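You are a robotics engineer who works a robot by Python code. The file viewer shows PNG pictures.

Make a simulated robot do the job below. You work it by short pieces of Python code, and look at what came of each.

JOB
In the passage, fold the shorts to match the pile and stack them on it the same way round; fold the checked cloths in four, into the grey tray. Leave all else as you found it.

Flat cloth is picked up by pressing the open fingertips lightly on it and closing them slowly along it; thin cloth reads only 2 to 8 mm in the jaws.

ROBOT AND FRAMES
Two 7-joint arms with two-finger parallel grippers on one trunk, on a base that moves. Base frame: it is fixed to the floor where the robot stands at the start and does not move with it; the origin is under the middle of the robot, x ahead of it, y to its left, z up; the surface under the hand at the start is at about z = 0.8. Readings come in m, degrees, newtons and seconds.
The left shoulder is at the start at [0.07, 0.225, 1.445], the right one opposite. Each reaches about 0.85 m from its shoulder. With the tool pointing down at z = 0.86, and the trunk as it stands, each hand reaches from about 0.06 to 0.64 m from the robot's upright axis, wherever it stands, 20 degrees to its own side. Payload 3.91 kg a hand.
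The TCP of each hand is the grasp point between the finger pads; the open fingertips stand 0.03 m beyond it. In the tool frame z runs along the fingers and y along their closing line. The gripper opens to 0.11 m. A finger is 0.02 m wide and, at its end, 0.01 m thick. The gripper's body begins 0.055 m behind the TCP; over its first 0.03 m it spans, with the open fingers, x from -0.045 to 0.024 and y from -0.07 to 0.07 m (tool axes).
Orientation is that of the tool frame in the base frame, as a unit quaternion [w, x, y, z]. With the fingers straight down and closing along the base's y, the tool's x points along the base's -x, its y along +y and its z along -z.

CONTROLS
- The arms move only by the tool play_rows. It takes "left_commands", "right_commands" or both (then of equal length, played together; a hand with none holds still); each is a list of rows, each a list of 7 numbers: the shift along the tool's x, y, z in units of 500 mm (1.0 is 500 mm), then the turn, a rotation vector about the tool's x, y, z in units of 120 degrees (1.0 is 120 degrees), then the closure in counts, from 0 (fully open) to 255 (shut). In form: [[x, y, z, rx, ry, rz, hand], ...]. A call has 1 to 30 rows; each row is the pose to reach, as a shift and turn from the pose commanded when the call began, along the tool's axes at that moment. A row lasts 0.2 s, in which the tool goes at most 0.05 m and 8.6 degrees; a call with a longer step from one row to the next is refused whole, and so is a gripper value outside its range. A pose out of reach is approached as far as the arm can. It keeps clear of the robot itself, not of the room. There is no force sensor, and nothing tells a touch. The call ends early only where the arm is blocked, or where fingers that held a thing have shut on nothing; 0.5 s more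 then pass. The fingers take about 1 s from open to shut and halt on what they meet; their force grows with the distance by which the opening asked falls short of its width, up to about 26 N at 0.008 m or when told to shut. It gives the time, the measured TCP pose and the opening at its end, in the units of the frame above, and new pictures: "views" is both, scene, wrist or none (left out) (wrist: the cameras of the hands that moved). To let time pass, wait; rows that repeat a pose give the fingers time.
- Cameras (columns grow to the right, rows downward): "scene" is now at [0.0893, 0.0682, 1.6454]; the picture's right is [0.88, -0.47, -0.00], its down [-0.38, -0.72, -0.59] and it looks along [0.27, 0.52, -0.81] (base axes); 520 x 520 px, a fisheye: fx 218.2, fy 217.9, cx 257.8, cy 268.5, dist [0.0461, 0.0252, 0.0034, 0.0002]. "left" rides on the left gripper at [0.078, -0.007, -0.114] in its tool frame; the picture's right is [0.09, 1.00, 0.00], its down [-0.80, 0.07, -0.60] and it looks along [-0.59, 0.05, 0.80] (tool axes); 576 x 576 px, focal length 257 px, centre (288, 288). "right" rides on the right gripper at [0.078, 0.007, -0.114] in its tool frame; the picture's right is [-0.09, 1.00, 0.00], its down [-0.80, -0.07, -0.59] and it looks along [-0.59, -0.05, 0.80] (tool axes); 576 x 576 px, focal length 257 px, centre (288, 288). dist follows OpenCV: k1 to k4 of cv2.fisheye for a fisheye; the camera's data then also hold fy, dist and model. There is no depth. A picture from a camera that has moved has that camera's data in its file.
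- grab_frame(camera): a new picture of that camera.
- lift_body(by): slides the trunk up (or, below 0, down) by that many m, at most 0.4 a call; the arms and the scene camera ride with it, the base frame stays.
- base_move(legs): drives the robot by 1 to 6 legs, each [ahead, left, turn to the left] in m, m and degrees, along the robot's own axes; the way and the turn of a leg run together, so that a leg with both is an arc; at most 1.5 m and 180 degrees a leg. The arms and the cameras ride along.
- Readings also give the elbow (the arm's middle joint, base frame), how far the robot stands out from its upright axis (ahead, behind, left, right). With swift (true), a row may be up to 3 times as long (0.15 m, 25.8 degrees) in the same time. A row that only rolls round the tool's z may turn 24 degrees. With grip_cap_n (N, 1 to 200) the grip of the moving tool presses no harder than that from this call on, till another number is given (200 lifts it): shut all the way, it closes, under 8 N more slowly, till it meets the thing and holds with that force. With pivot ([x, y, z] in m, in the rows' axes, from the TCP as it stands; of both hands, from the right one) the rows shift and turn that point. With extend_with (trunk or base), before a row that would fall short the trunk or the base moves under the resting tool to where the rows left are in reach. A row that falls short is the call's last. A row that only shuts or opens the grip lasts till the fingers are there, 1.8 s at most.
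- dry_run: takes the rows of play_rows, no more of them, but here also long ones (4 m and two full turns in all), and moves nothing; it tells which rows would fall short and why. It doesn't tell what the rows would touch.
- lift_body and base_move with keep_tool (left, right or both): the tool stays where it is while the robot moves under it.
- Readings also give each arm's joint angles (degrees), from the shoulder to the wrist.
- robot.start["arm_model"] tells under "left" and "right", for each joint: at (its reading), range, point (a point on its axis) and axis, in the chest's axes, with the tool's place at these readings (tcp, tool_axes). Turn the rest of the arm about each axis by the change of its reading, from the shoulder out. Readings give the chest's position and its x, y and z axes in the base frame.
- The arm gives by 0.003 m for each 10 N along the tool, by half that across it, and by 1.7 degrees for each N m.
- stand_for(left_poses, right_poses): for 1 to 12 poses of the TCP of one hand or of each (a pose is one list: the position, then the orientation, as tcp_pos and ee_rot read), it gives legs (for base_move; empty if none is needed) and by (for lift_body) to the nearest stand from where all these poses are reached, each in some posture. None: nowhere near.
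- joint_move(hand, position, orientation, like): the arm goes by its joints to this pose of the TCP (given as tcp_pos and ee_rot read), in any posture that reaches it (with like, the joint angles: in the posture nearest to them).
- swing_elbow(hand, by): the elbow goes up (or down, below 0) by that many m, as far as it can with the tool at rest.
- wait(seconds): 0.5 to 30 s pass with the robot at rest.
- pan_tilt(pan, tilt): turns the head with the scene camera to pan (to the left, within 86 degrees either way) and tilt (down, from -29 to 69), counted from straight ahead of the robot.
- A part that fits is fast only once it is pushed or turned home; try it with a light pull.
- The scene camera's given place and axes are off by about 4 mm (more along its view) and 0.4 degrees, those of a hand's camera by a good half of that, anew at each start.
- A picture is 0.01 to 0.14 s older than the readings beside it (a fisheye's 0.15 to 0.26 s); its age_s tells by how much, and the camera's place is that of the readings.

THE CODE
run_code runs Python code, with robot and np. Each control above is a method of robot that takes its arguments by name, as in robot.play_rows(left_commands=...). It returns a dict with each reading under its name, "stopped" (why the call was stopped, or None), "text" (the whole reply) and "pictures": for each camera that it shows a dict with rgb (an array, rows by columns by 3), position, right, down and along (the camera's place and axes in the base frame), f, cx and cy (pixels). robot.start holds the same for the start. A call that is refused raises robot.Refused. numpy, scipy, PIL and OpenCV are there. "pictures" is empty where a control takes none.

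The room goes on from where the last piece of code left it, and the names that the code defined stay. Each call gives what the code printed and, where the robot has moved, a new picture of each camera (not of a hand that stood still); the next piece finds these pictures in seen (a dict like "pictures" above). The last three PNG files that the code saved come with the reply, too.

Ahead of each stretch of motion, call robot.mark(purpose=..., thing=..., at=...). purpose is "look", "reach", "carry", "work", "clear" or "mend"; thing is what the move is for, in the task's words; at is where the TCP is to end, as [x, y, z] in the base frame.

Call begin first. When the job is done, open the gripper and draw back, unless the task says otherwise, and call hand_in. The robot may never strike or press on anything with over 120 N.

Request:
begin()

```text
The code runs in /workdir/runs/start0.
time: 0.0
left_tcp_pos: [0.4013, 0.4711, 1.0371]
left_ee_rot: [-0.001, 0.0, 1.0, -0.001]
left_opening: 0.11
left_joint angles: [48.3, 78.6, -68.1, 90.8, -70.7, -7.8, 99.2]
left_elbow: [0.133, 0.515, 1.399]
right_tcp_pos: [0.4284, -0.224, 0.9867]
right_ee_rot: [-0.001, 0.0, 1.0, -0.001]
right_opening: 0.11
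right_joint angles: [-1.1, -7.4, 13.6, 100.4, -42.8, -100.2, 28.6]
right_elbow: [0.084, -0.191, 1.147]
trunk travel left (down, up): [-0.94, 0.0]
robot x, y, heading: [-0.0008, 0.0011, 0.1]
stands out: [0.48, 0.26, 0.58, 0.31]
chest position: [0.0042, 0.0024, 1.4448]
chest axes: [[1.0, 0.0, -0.0029], [0.0, 1.0, -0.0017], [0.0029, 0.0017, 1.0]]
head pan, tilt: [62.2, 53.9]
at 0 s; pictures: scene, right, left
```

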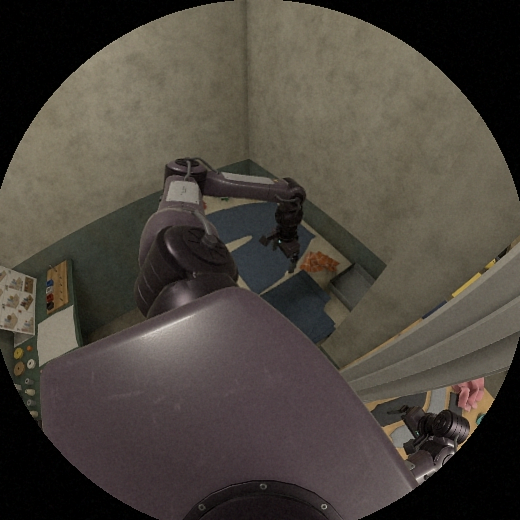

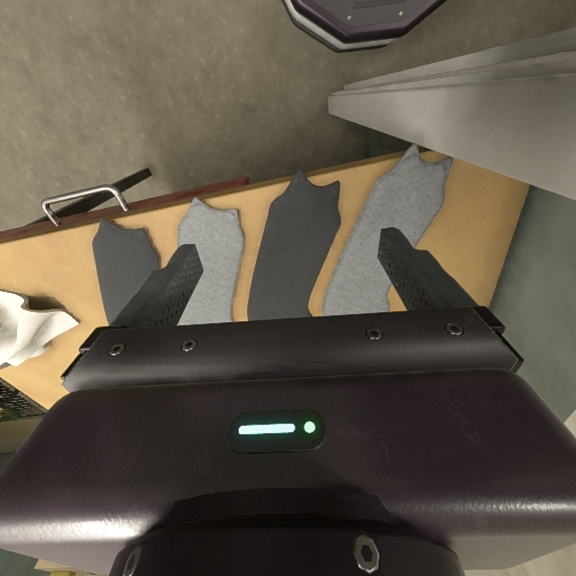

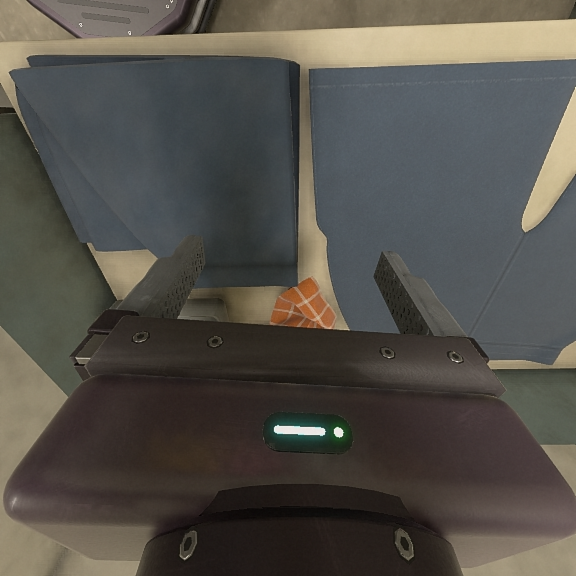

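```python
from PIL import Image
import cv2, json
print(robot.start.keys())
for k,v in robot.start.items():
    if k not in ('pictures','text'): print(k, v)
P=robot.start['pictures']
for k,p in P.items():
    print(k, {a:b for a,b in p.items() if a!='rgb'})
im=Image.fromarray(P['scene']['rgb'])
im.crop((170,140,420,390)).resize((1000,1000),Image.LANCZOS).save('a.png')
im.resize((1300,1300),Image.LANCZOS).save('b.png')
Image.fromarray(P['left']['rgb']).resize((1152,1152),Image.LANCZOS).save('c.png')
```

```text
dict_keys(['stopped', 'text', 'time', 'left_tcp_pos', 'left_ee_rot', 'left_opening', 'left_joint angles', 'left_elbow', 'right_tcp_pos', 'right_ee_rot', 'right_opening', 'right_joint angles', 'right_elbow', 'trunk travel left (down, up)', 'robot x, y, heading', 'stands out', 'chest position', 'chest axes', 'head pan, tilt', 'pictures', 'arm_model'])
stopped None
time 0.0
left_tcp_pos [0.4013, 0.4711, 1.0371]
left_ee_rot [-0.001, 0.0, 1.0, -0.001]
left_opening 0.11
left_joint angles [48.3, 78.6, -68.1, 90.8, -70.7, -7.8, 99.2]
left_elbow [0.133, 0.515, 1.399]
right_tcp_pos [0.4284, -0.224, 0.9867]
right_ee_rot [-0.001, 0.0, 1.0, -0.001]
right_opening 0.11
right_joint angles [-1.1, -7.4, 13.6, 100.4, -42.8, -100.2, 28.6]
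right_elbow [0.084, -0.191, 1.147]
trunk travel left (down, up) [-0.94, 0.0]
robot x, y, heading [-0.0008, 0.0011, 0.1]
stands out [0.48, 0.26, 0.58, 0.31]
chest position [0.0042, 0.0024, 1.4448]
chest axes [[1.0, 0.0, -0.0029], [0.0, 1.0, -0.0017], [0.0029, 0.0017, 1.0]]
head pan, tilt [62.2, 53.9]
arm_model {'left': {'at': [48.26, 78.65, -68.13, 90.77, -70.69, -7.85, 99.25], 'range': [[-66.0, 170.0], [-23.0, 147.0], [-147.0, 147.0], [2.0, 144.0], [-84.0, 84.0], [-115.0, 115.0], [-172.0, 172.0]], 'point': [[0.0658, 0.1526, 0.0006], [0.0658, 0.2226, 0.0008], [0.079, 0.3109, -0.0109], [0.1285, 0.5132, -0.0445], [0.3955, 0.4771, -0.1393], [0.3943, 0.4672, -0.2137], [0.3945, 0.4673, -0.2687]], 'axis': [[0.0, -1.0, -0.0017], [0.6636, -0.0012, 0.7481], [-0.1473, -0.9806, 0.129], [-0.3425, -0.0718, -0.9368], [-0.1597, -0.9781, 0.1333], [-0.987, 0.1605, -0.0045], [-0.0049, -0.0024, 1.0]], 'slides': [False, False, False, False, False, False, False], 'tcp': [0.3952, 0.4676, -0.4037], 'tool_axes': [[-1.0, -0.0002, -0.0049], [-0.0002, 1.0, 0.0024], [0.0049, 0.0024, -1.0]]}, 'right': {'at': [-1.05, -7.42, 13.55, 100.39, -42.83, -100.2, 28.56], 'range': [[-66.0, 170.0], [-23.0, 147.0], [-147.0, 147.0], [2.0, 144.0], [-84.0, 84.0], [-115.0, 115.0], [-172.0, 172.0]], 'point': [[0.0658, -0.1574, 0.0001], [0.0658, -0.2274, 0.0], [0.0644, -0.2156, -0.0892], [0.0806, -0.1928, -0.2983], [0.3569, -0.2629, -0.2798], [0.4217, -0.2276, -0.2661], [0.422, -0.2275, -0.3211]], 'axis': [[0.0, -1.0, -0.0017], [-0.9999, 0.0, 0.0154], [-0.0153, 0.1308, -0.9913], [-0.2363, -0.9638, -0.1235], [0.1602, 0.0868, -0.9833], [0.4782, -0.8782, 0.0004], [0.0047, 0.0021, -1.0]], 'slides': [False, False, False, False, False, False, False], 'tcp': [0.4226, -0.2272, -0.4561], 'tool_axes': [[-1.0, -0.0001, -0.0047],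 [-0.0001, 1.0, 0.0021], [0.0047, 0.0021, -1.0]]}}
scene {'position': array([0.0893, 0.0682, 1.6454]), 'right': array([ 0.8849, -0.4659, -0.0018]), 'down': array([-0.3782, -0.716 , -0.5868]), 'along': array([ 0.2721,  0.52  , -0.8097]), 'f': 218.2, 'cx': 257.8, 'cy': 268.5, 'fy': 217.9, 'dist': array([0.0461, 0.0252, 0.0034, 0.0002]), 'model': 'fisheye', 'age_s': 0.208}
right {'position': array([ 0.3513, -0.2166,  1.1011]), 'right': array([ 8.820e-02,  9.961e-01, -3.000e-04]), 'down': array([ 0.8008, -0.0706,  0.5948]), 'along': array([ 0.5925, -0.0527, -0.8039]), 'f': 256.6, 'cx': 288.0, 'cy': 288.0, 'age_s': 0.039}
left {'position': array([0.324 , 0.4643, 1.1508]), 'right': array([-0.0879,  0.9961,  0.    ]), 'down': array([0.8006, 0.0707, 0.595 ]), 'along': array([ 0.5926,  0.0524, -0.8037]), 'f': 256.6, 'cx': 288.0, 'cy': 288.0, 'age_s': 0.025}
at 0 s; pictures: a.png, b.png, c.png
```

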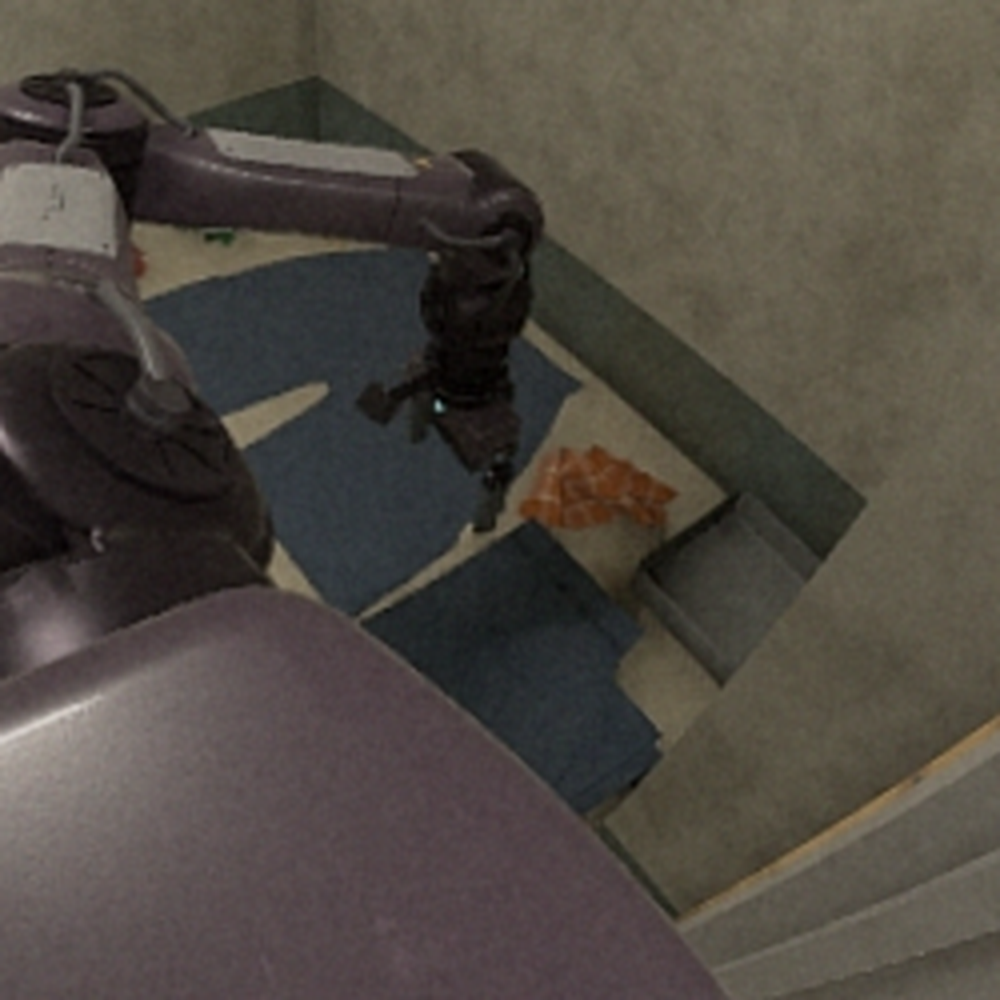

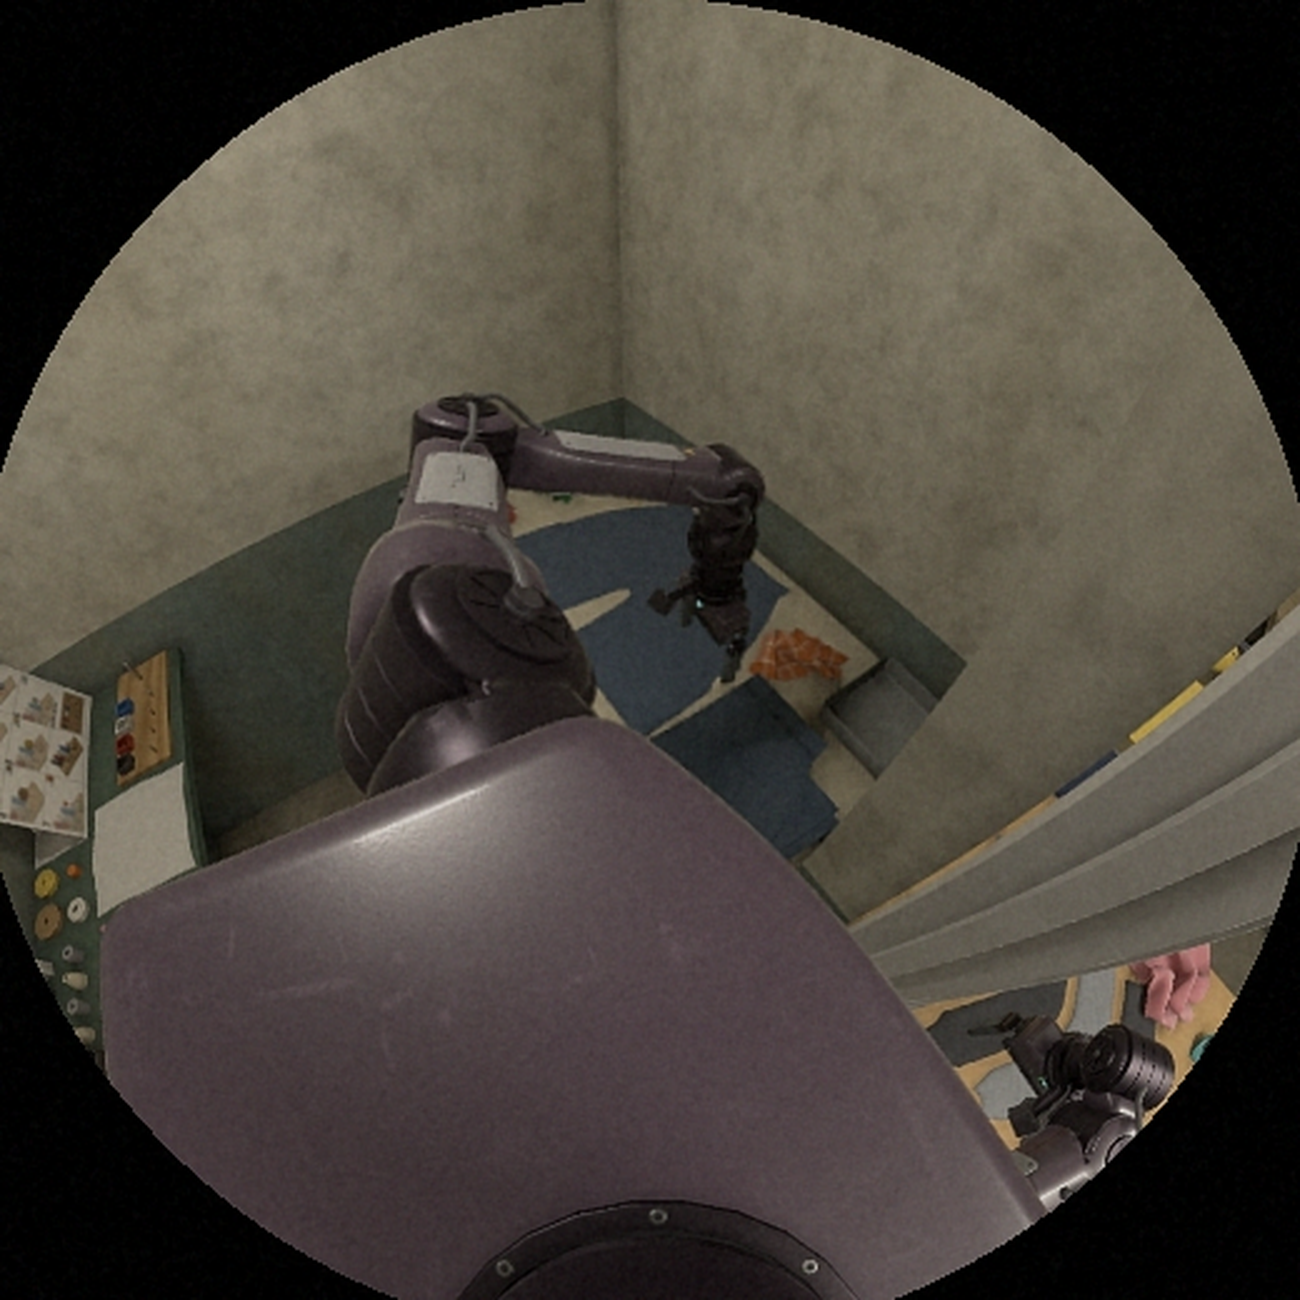

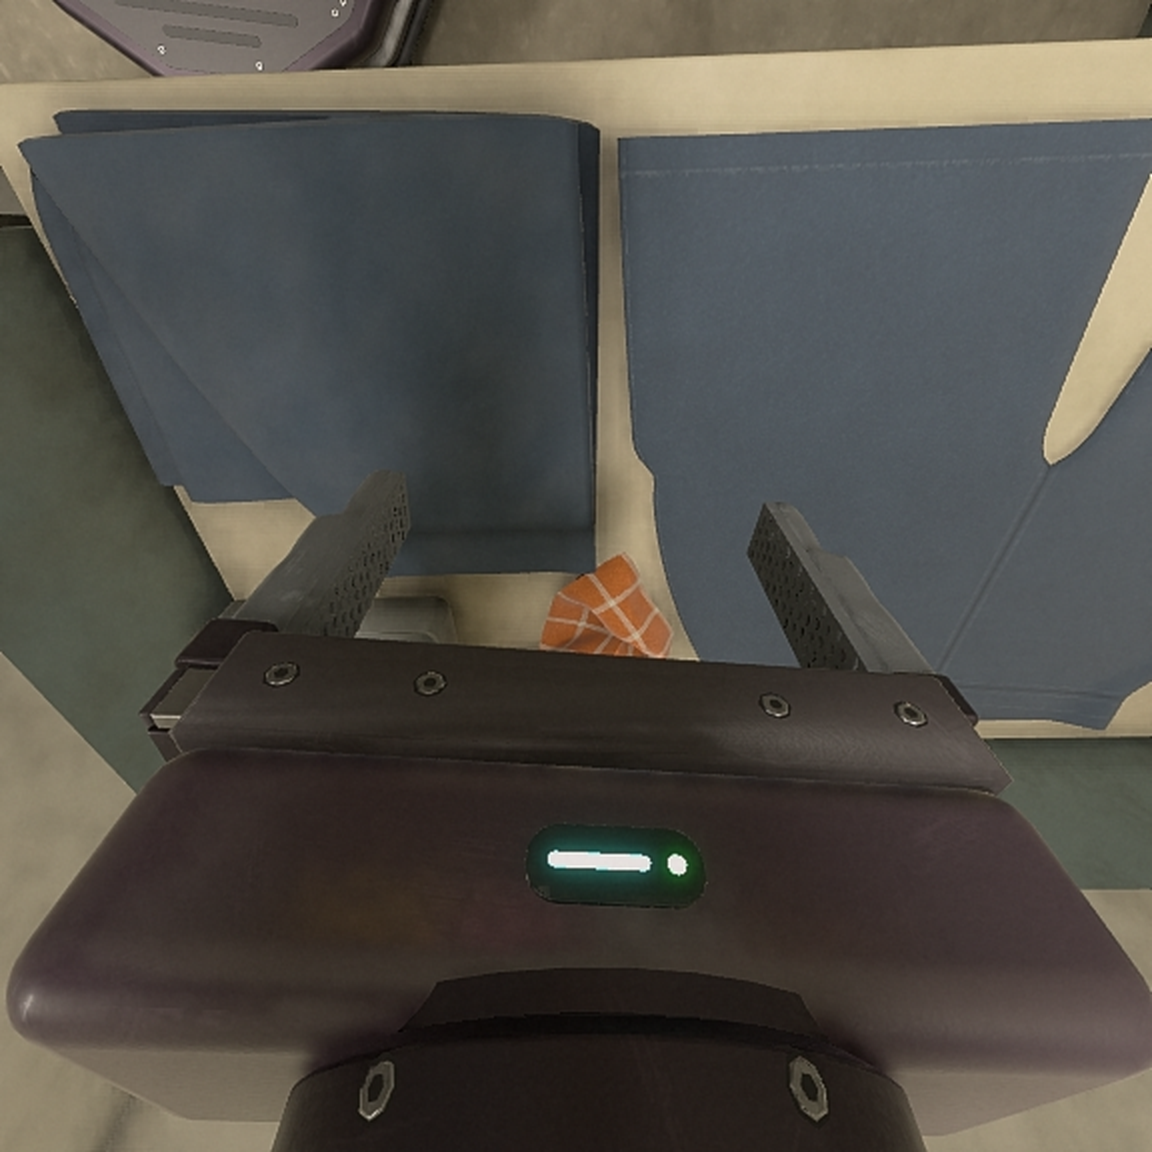

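```python
from scipy.spatial.transform import Rotation as Rot, Slerp
def proj(p, X):
    X=np.asarray(X,float); d=X-np.array(p['position'])
    x=d@np.array(p['right']); y=d@np.array(p['down']); z=d@np.array(p['along'])
    if p.get('model')=='fisheye':
        r=np.hypot(x,y); th=np.arctan2(r,z); k=p['dist']
        td=th*(1+k[0]*th**2+k[1]*th**4+k[2]*th**6+k[3]*th**8)
        s=td/np.maximum(r,1e-9)
        return np.stack([p['cx']+p['f']*x*s, p['cy']+p['fy']*y*s],-1)
    z=np.where(z>1e-3,z,np.nan)
    return np.stack([p['cx']+p['f']*x/z, p['cy']+p['f']*y/z],-1)
def ray(p,u,v):
    if p.get('model')=='fisheye':
        a=(u-p['cx'])/p['f']; b=(v-p['cy'])/p['fy']; td=np.hypot(a,b); k=p['dist']; th=td
        for _ in range(30):
            f=th*(1+k[0]*th**2+k[1]*th**4+k[2]*th**6+k[3]*th**8)-td
            df=1+3*k[0]*th**2+5*k[1]*th**4+7*k[2]*th**6+9*k[3]*th**8
            th-=f/df
        s=np.sin(th)/max(td,1e-9); c=np.array([a*s,b*s,np.cos(th)])
    else:
        c=np.array([(u-p['cx'])/p['f'],(v-p['cy'])/p['f'],1.]); c/=np.linalg.norm(c)
    return c[0]*np.array(p['right'])+c[1]*np.array(p['down'])+c[2]*np.array(p['along'])
def hit(p,u,v,z=0.8):
    d=ray(p,u,v); o=np.array(p['position']); return o+d*(z-o[2])/d[2]
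def tri(*obs):
    A=np.zeros((3,3)); b=np.zeros(3)
    for p,u,v in obs:
        d=ray(p,u,v); M=np.eye(3)-np.outer(d,d); A+=M; b+=M@np.array(p['position'])
    X=np.linalg.solve(A,b)
    return X,[np.round(proj(p,X)-[u,v],1) for p,u,v in obs]
def ortho(p,xr,yr,z=0.8,s=1000,name=None,grid=0.1,gain=1.0):
    # picture: up=+x, left=+y
    xs=np.arange(xr[1],xr[0],-1/s); ys=np.arange(yr[1],yr[0],-1/s)
    Y,X=np.meshgrid(ys,xs); uv=proj(p,np.stack([X,Y,np.full_like(X,z)],-1))
    uv=np.nan_to_num(uv,nan=-10).astype(np.float32)
    o=cv2.remap(p['rgb'],uv[...,0],uv[...,1],cv2.INTER_CUBIC)
    o=np.clip(o.astype(float)*gain,0,255).astype(np.uint8)
    if grid:
        g=o.copy()
        for x in np.arange(np.ceil(xr[0]/grid)*grid,xr[1],grid):
            r=int(round((xr[1]-x)*s)); cv2.line(g,(0,r),(o.shape[1],r),(255,255,0),1); cv2.putText(o,'%.2f'%x,(2,r-2),0,0.45,(255,255,0),1);cv2.putText(g,'%.2f'%x,(2,r-2),0,0.45,(255,255,0),1)
        for y in np.arange(np.ceil(yr[0]/grid)*grid,yr[1],grid):
            c=int(round((yr[1]-y)*s)); cv2.line(g,(c,0),(c,o.shape[0]),(255,255,0),1); cv2.putText(o,'%.2f'%y,(c+2,12),0,0.45,(255,255,0),1);cv2.putText(g,'%.2f'%y,(c+2,12),0,0.45,(255,255,0),1)
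        o=cv2.addWeighted(o,0.75,g,0.25,0)
    if name: Image.fromarray(o).save(name)
    return o
def big(p,name,box=None,k=2,gain=1.0):
    a=np.clip(p['rgb'].astype(float)*gain,0,255).astype(np.uint8)
    im=Image.fromarray(a)
    if box: im=im.crop(box)
    im.resize((int(im.width*k),int(im.height*k)),Image.LANCZOS).save(name)
P0=robot.start['pictures']
ortho(P0['scene'],(0,1.0),(0,1.3),name='a.png',gain=1.6)
ortho(P0['left'],(0,1.0),(0,1.3),name='b.png')
robot.mark(purpose='look',thing='the passage')
r=robot.pan_tilt(pan=15,tilt=40)
S1=r['pictures']['scene']; big(S1,'c.png',k=2.2,gain=1.4)
```

```text
at 2 s; pictures: scene, a.png, b.png, c.png
```

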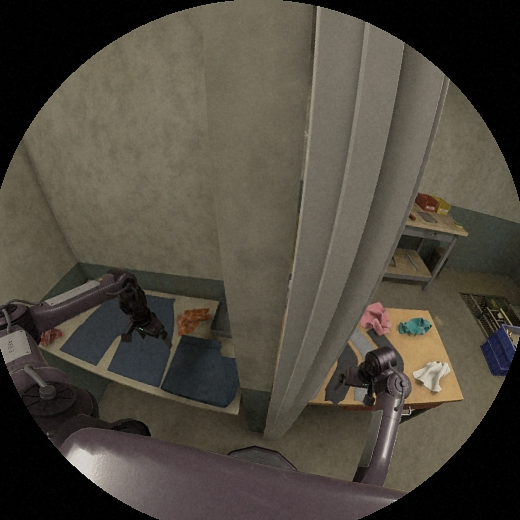

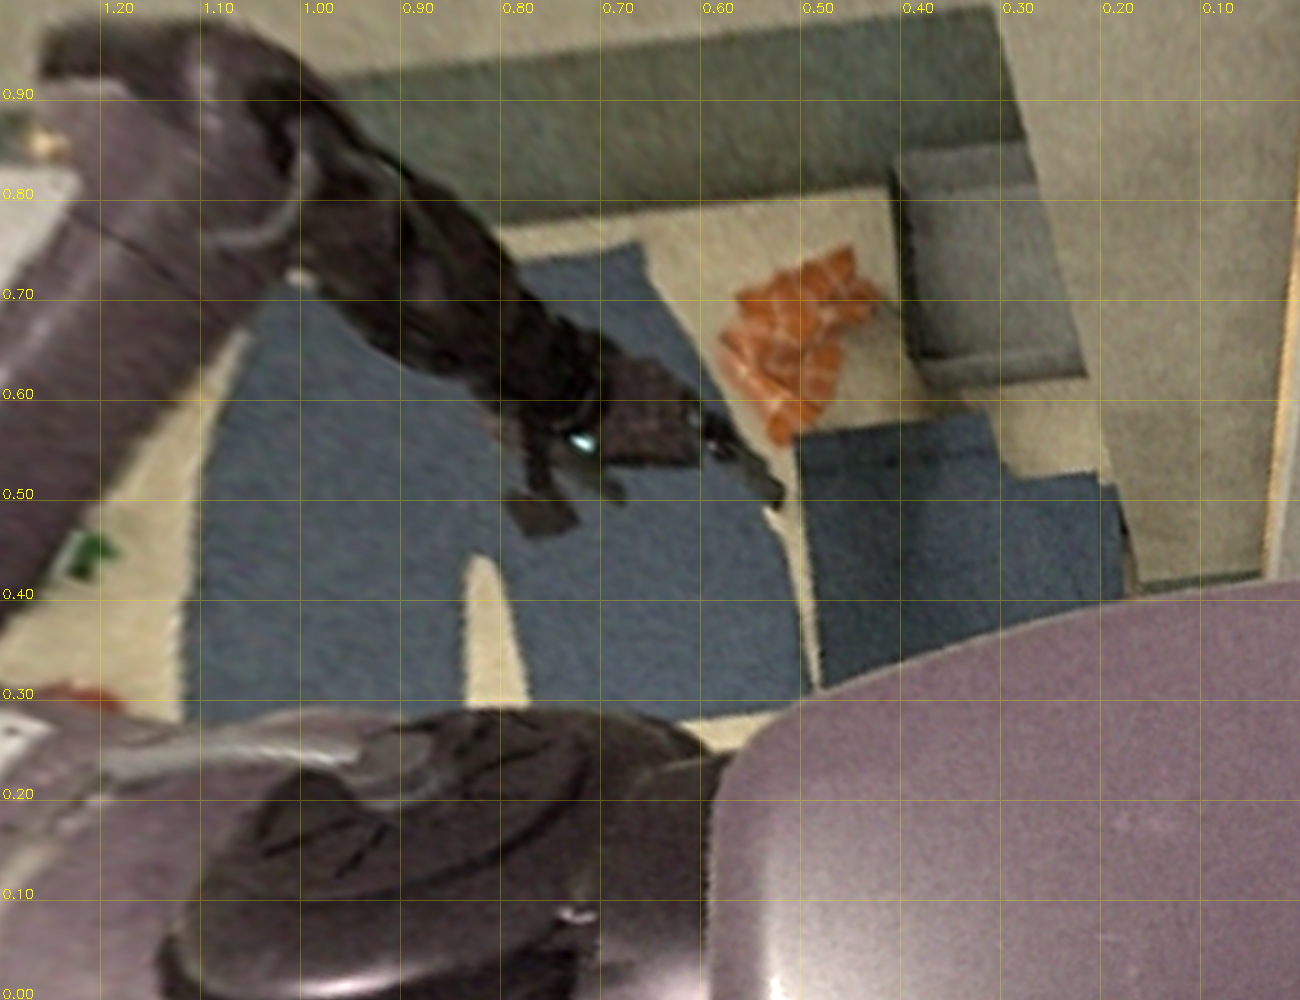

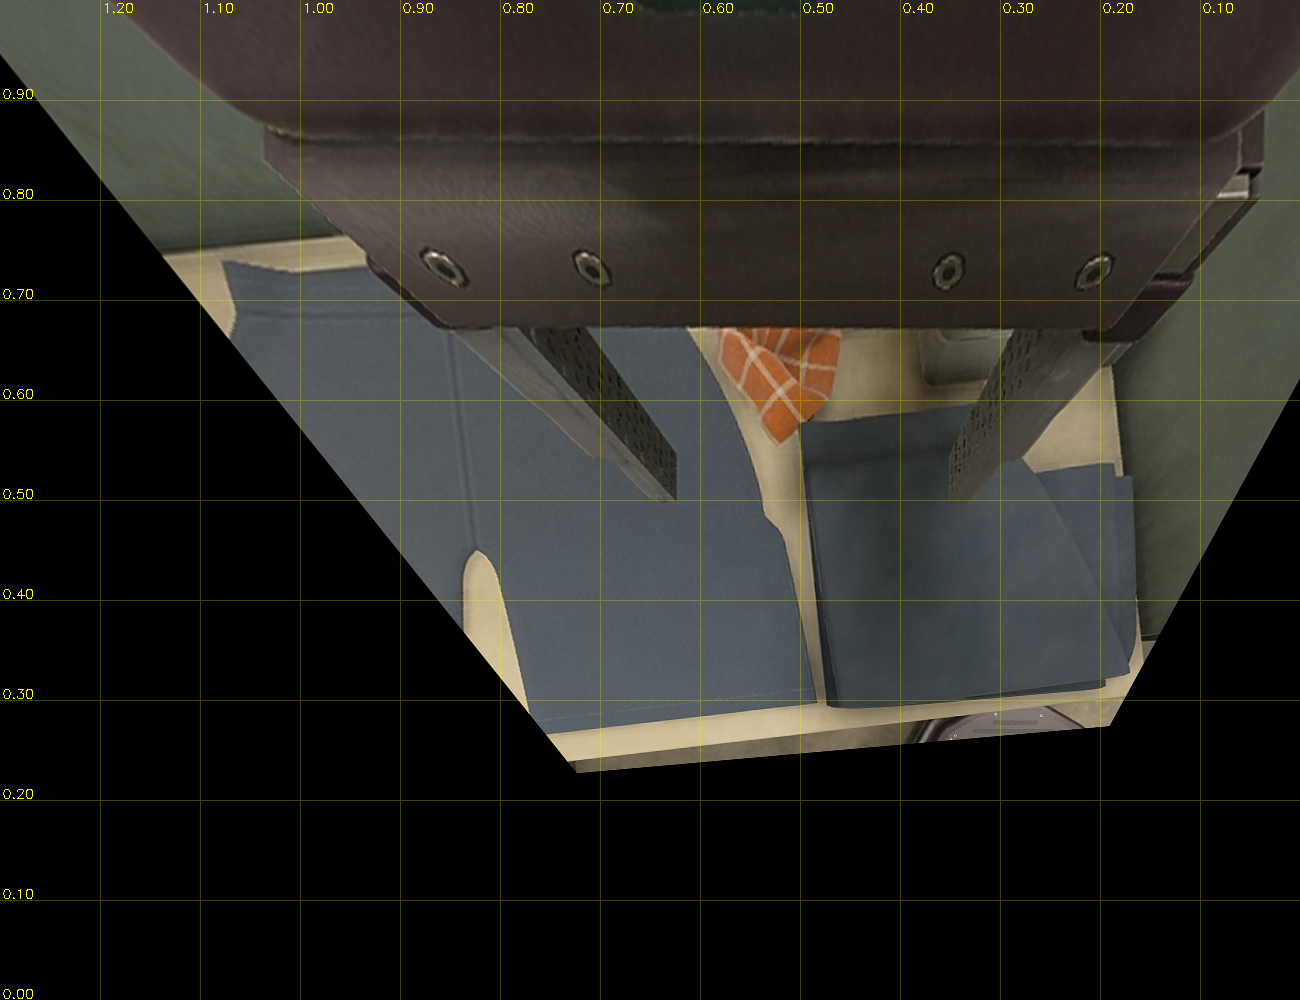

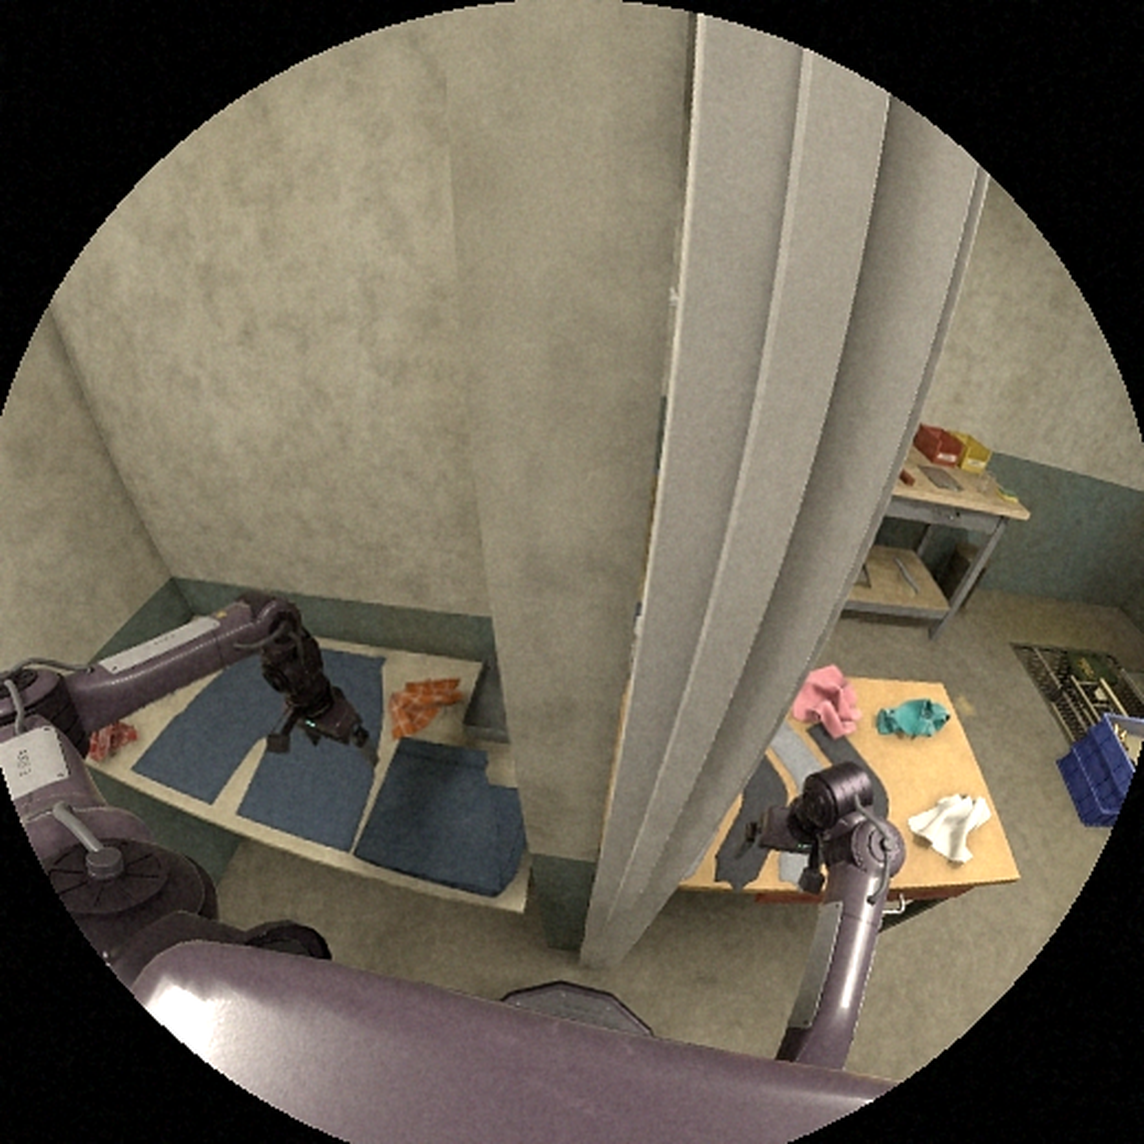

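```python
ortho(S1,(0,1.0),(-0.3,1.5),name='a.png',gain=1.6,s=800)
r=robot.pan_tilt(pan=86,tilt=35)
S2=r['pictures']['scene']; big(S2,'c.png',k=2.2,gain=1.4)
ortho(S2,(-1.5,1.0),(-0.5,2.0),z=0.0,s=400,grid=0.2,name='b.png',gain=1.6)
```

```text
at 3 s; pictures: scene, a.png, c.png, b.png
```

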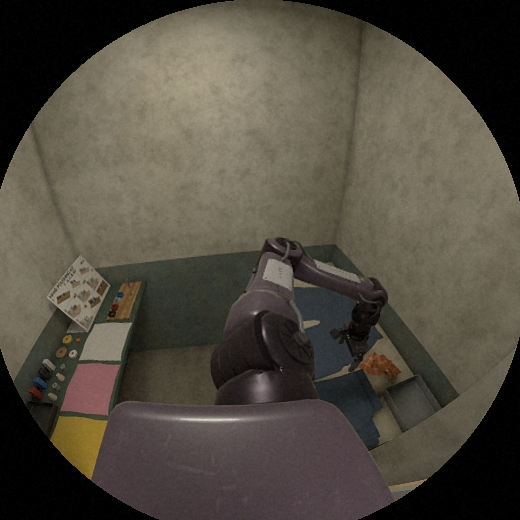

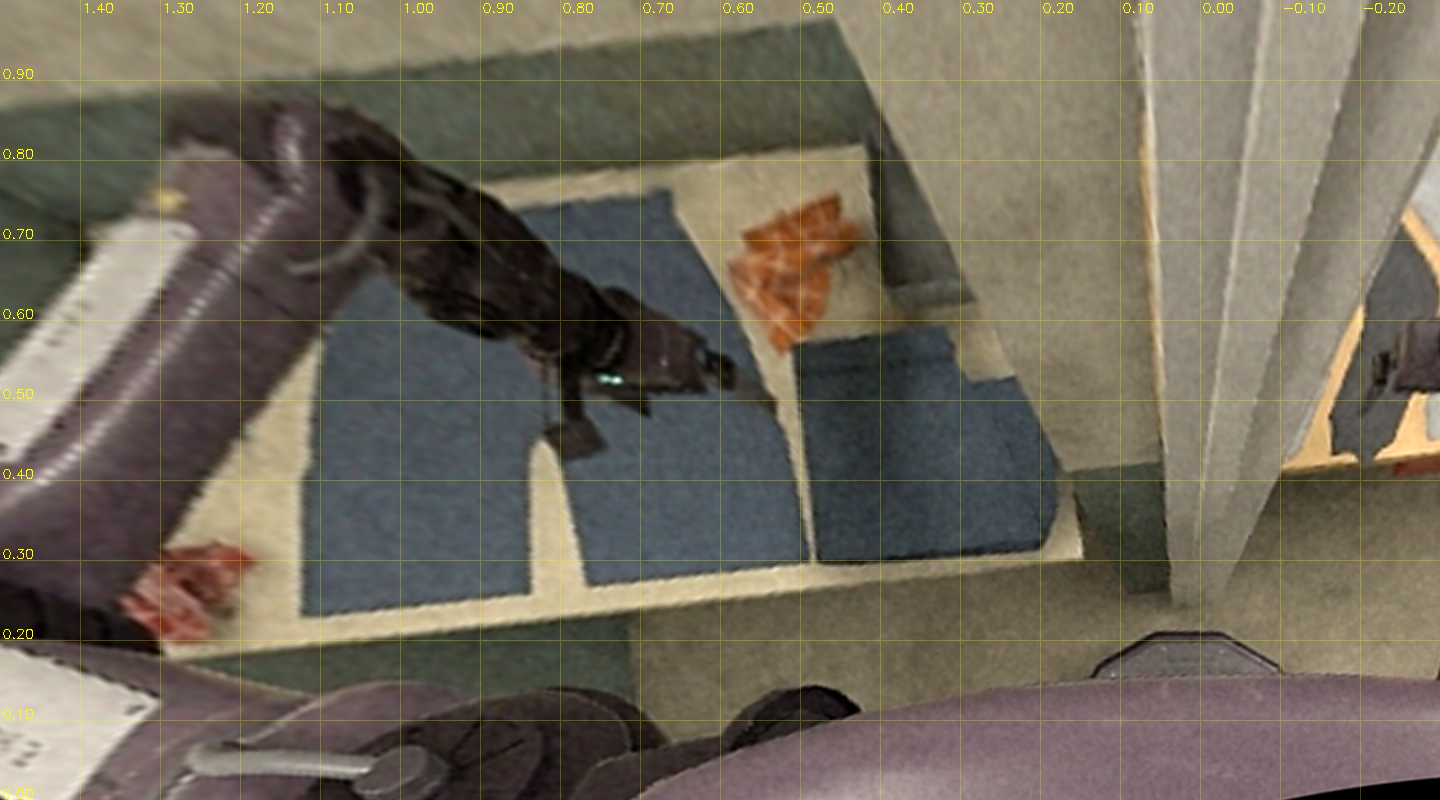

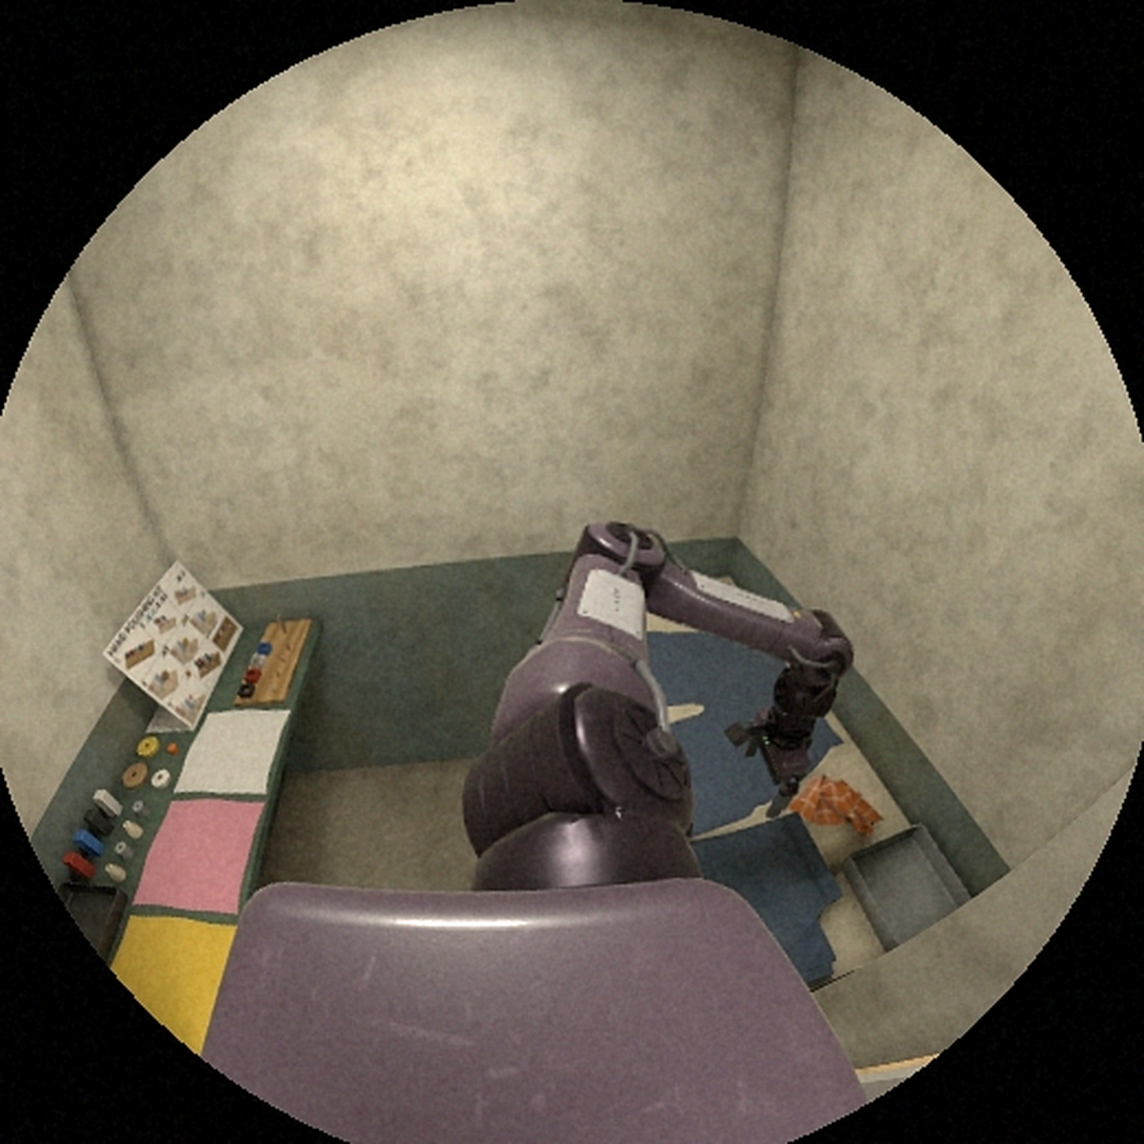

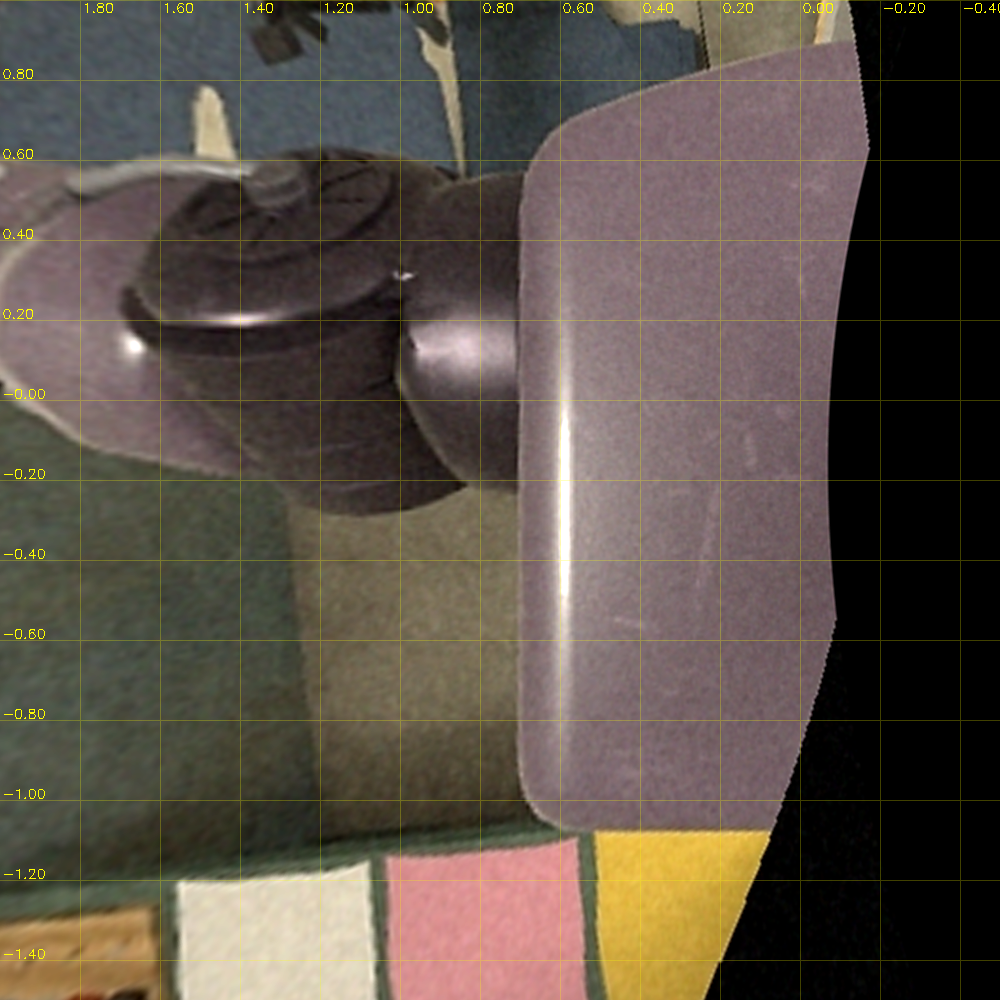

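```python
big(P0['left'],'a.png',box=(0,0,340,340),k=3.5,gain=1.6)
big(S1,'b.png',box=(140,290,360,480),k=5,gain=1.5)
big(P0['right'],'c.png',box=(250,0,576,260),k=3,gain=1.0)
L=P0['left']
print('near edge',hit(L,0,42),hit(L,288,31),hit(L,575,19))
a,b=hit(L,0,42),hit(L,575,19); print(np.degrees(np.arctan2(a[0]-b[0],b[1]-a[1])))
print('crotch',tri((L,525,232),(P0['scene'],170+328/4,140+386/4)))
print('hem corner',tri((L,309.5,69),(S1,352/2.2,851/2.2)))
print('far edge',hit(L,500,369),hit(L,575,369))
print('curtain bottom',hit(P0['right'],329,97,0.0),hit(P0['right'],329,119,0.0),hit(S1,582/2.2,965/2.2,0),hit(S1,612/2.2,968/2.2,0))
print('wall foot',hit(S1,548/2.2,948/2.2,0),hit(S1,582/2.2,952/2.2,0))
print('bench edge',[hit(S2,u/2.2,v/2.2,0.8).round(3) for u,v in [(322,621),(290,750),(255,880)]])
print('left wall foot',[hit(S2,u/2.2,v/2.2,0.).round(3) for u,v in [(290,772),(470,759)]])
for p in (P0['scene'],S1,S2): print(p['position'])
```

```text
near edge [0.30452864 0.174961   0.8       ] [0.27155447 0.4596857  0.8       ] [0.2392149 0.7327584 0.8      ]
6.678478950829415
crotch (array([0.44518059, 0.81238656, 0.80702634]), [array([-1.6, -2.1]), array([ 0.2, -0.7])])
hem corner (array([0.29975251, 0.48326298, 0.79911679]), [array([-1.5,  2.4]), array([-0.5,  0.3])])
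far edge [0.76412473 0.97561447 0.8       ] [0.7494909  1.14144791 0.8       ]
curtain bottom [ 0.36058965 -0.07615932  0.        ] [ 0.42421219 -0.07574369  0.        ] [0.33839429 0.03004188 0.        ] [ 0.35095128 -0.06151764  0.        ]
wall foot [0.36309985 0.14542049 0.        ] [0.37819358 0.04009548 0.        ]
bench edge [array([-0.629,  1.222,  0.8  ]), array([-0.549,  0.728,  0.8  ]), array([-0.523,  0.406,  0.8  ])]
left wall foot [array([-1.067,  1.193,  0.   ]), array([-0.267,  1.275,  0.   ])]
[0.0893 0.0682 1.6454]
[0.1381 0.025  1.665 ]
[0.0612 0.0917 1.6726]
at 3 s; pictures: a.png, b.png, c.png
```

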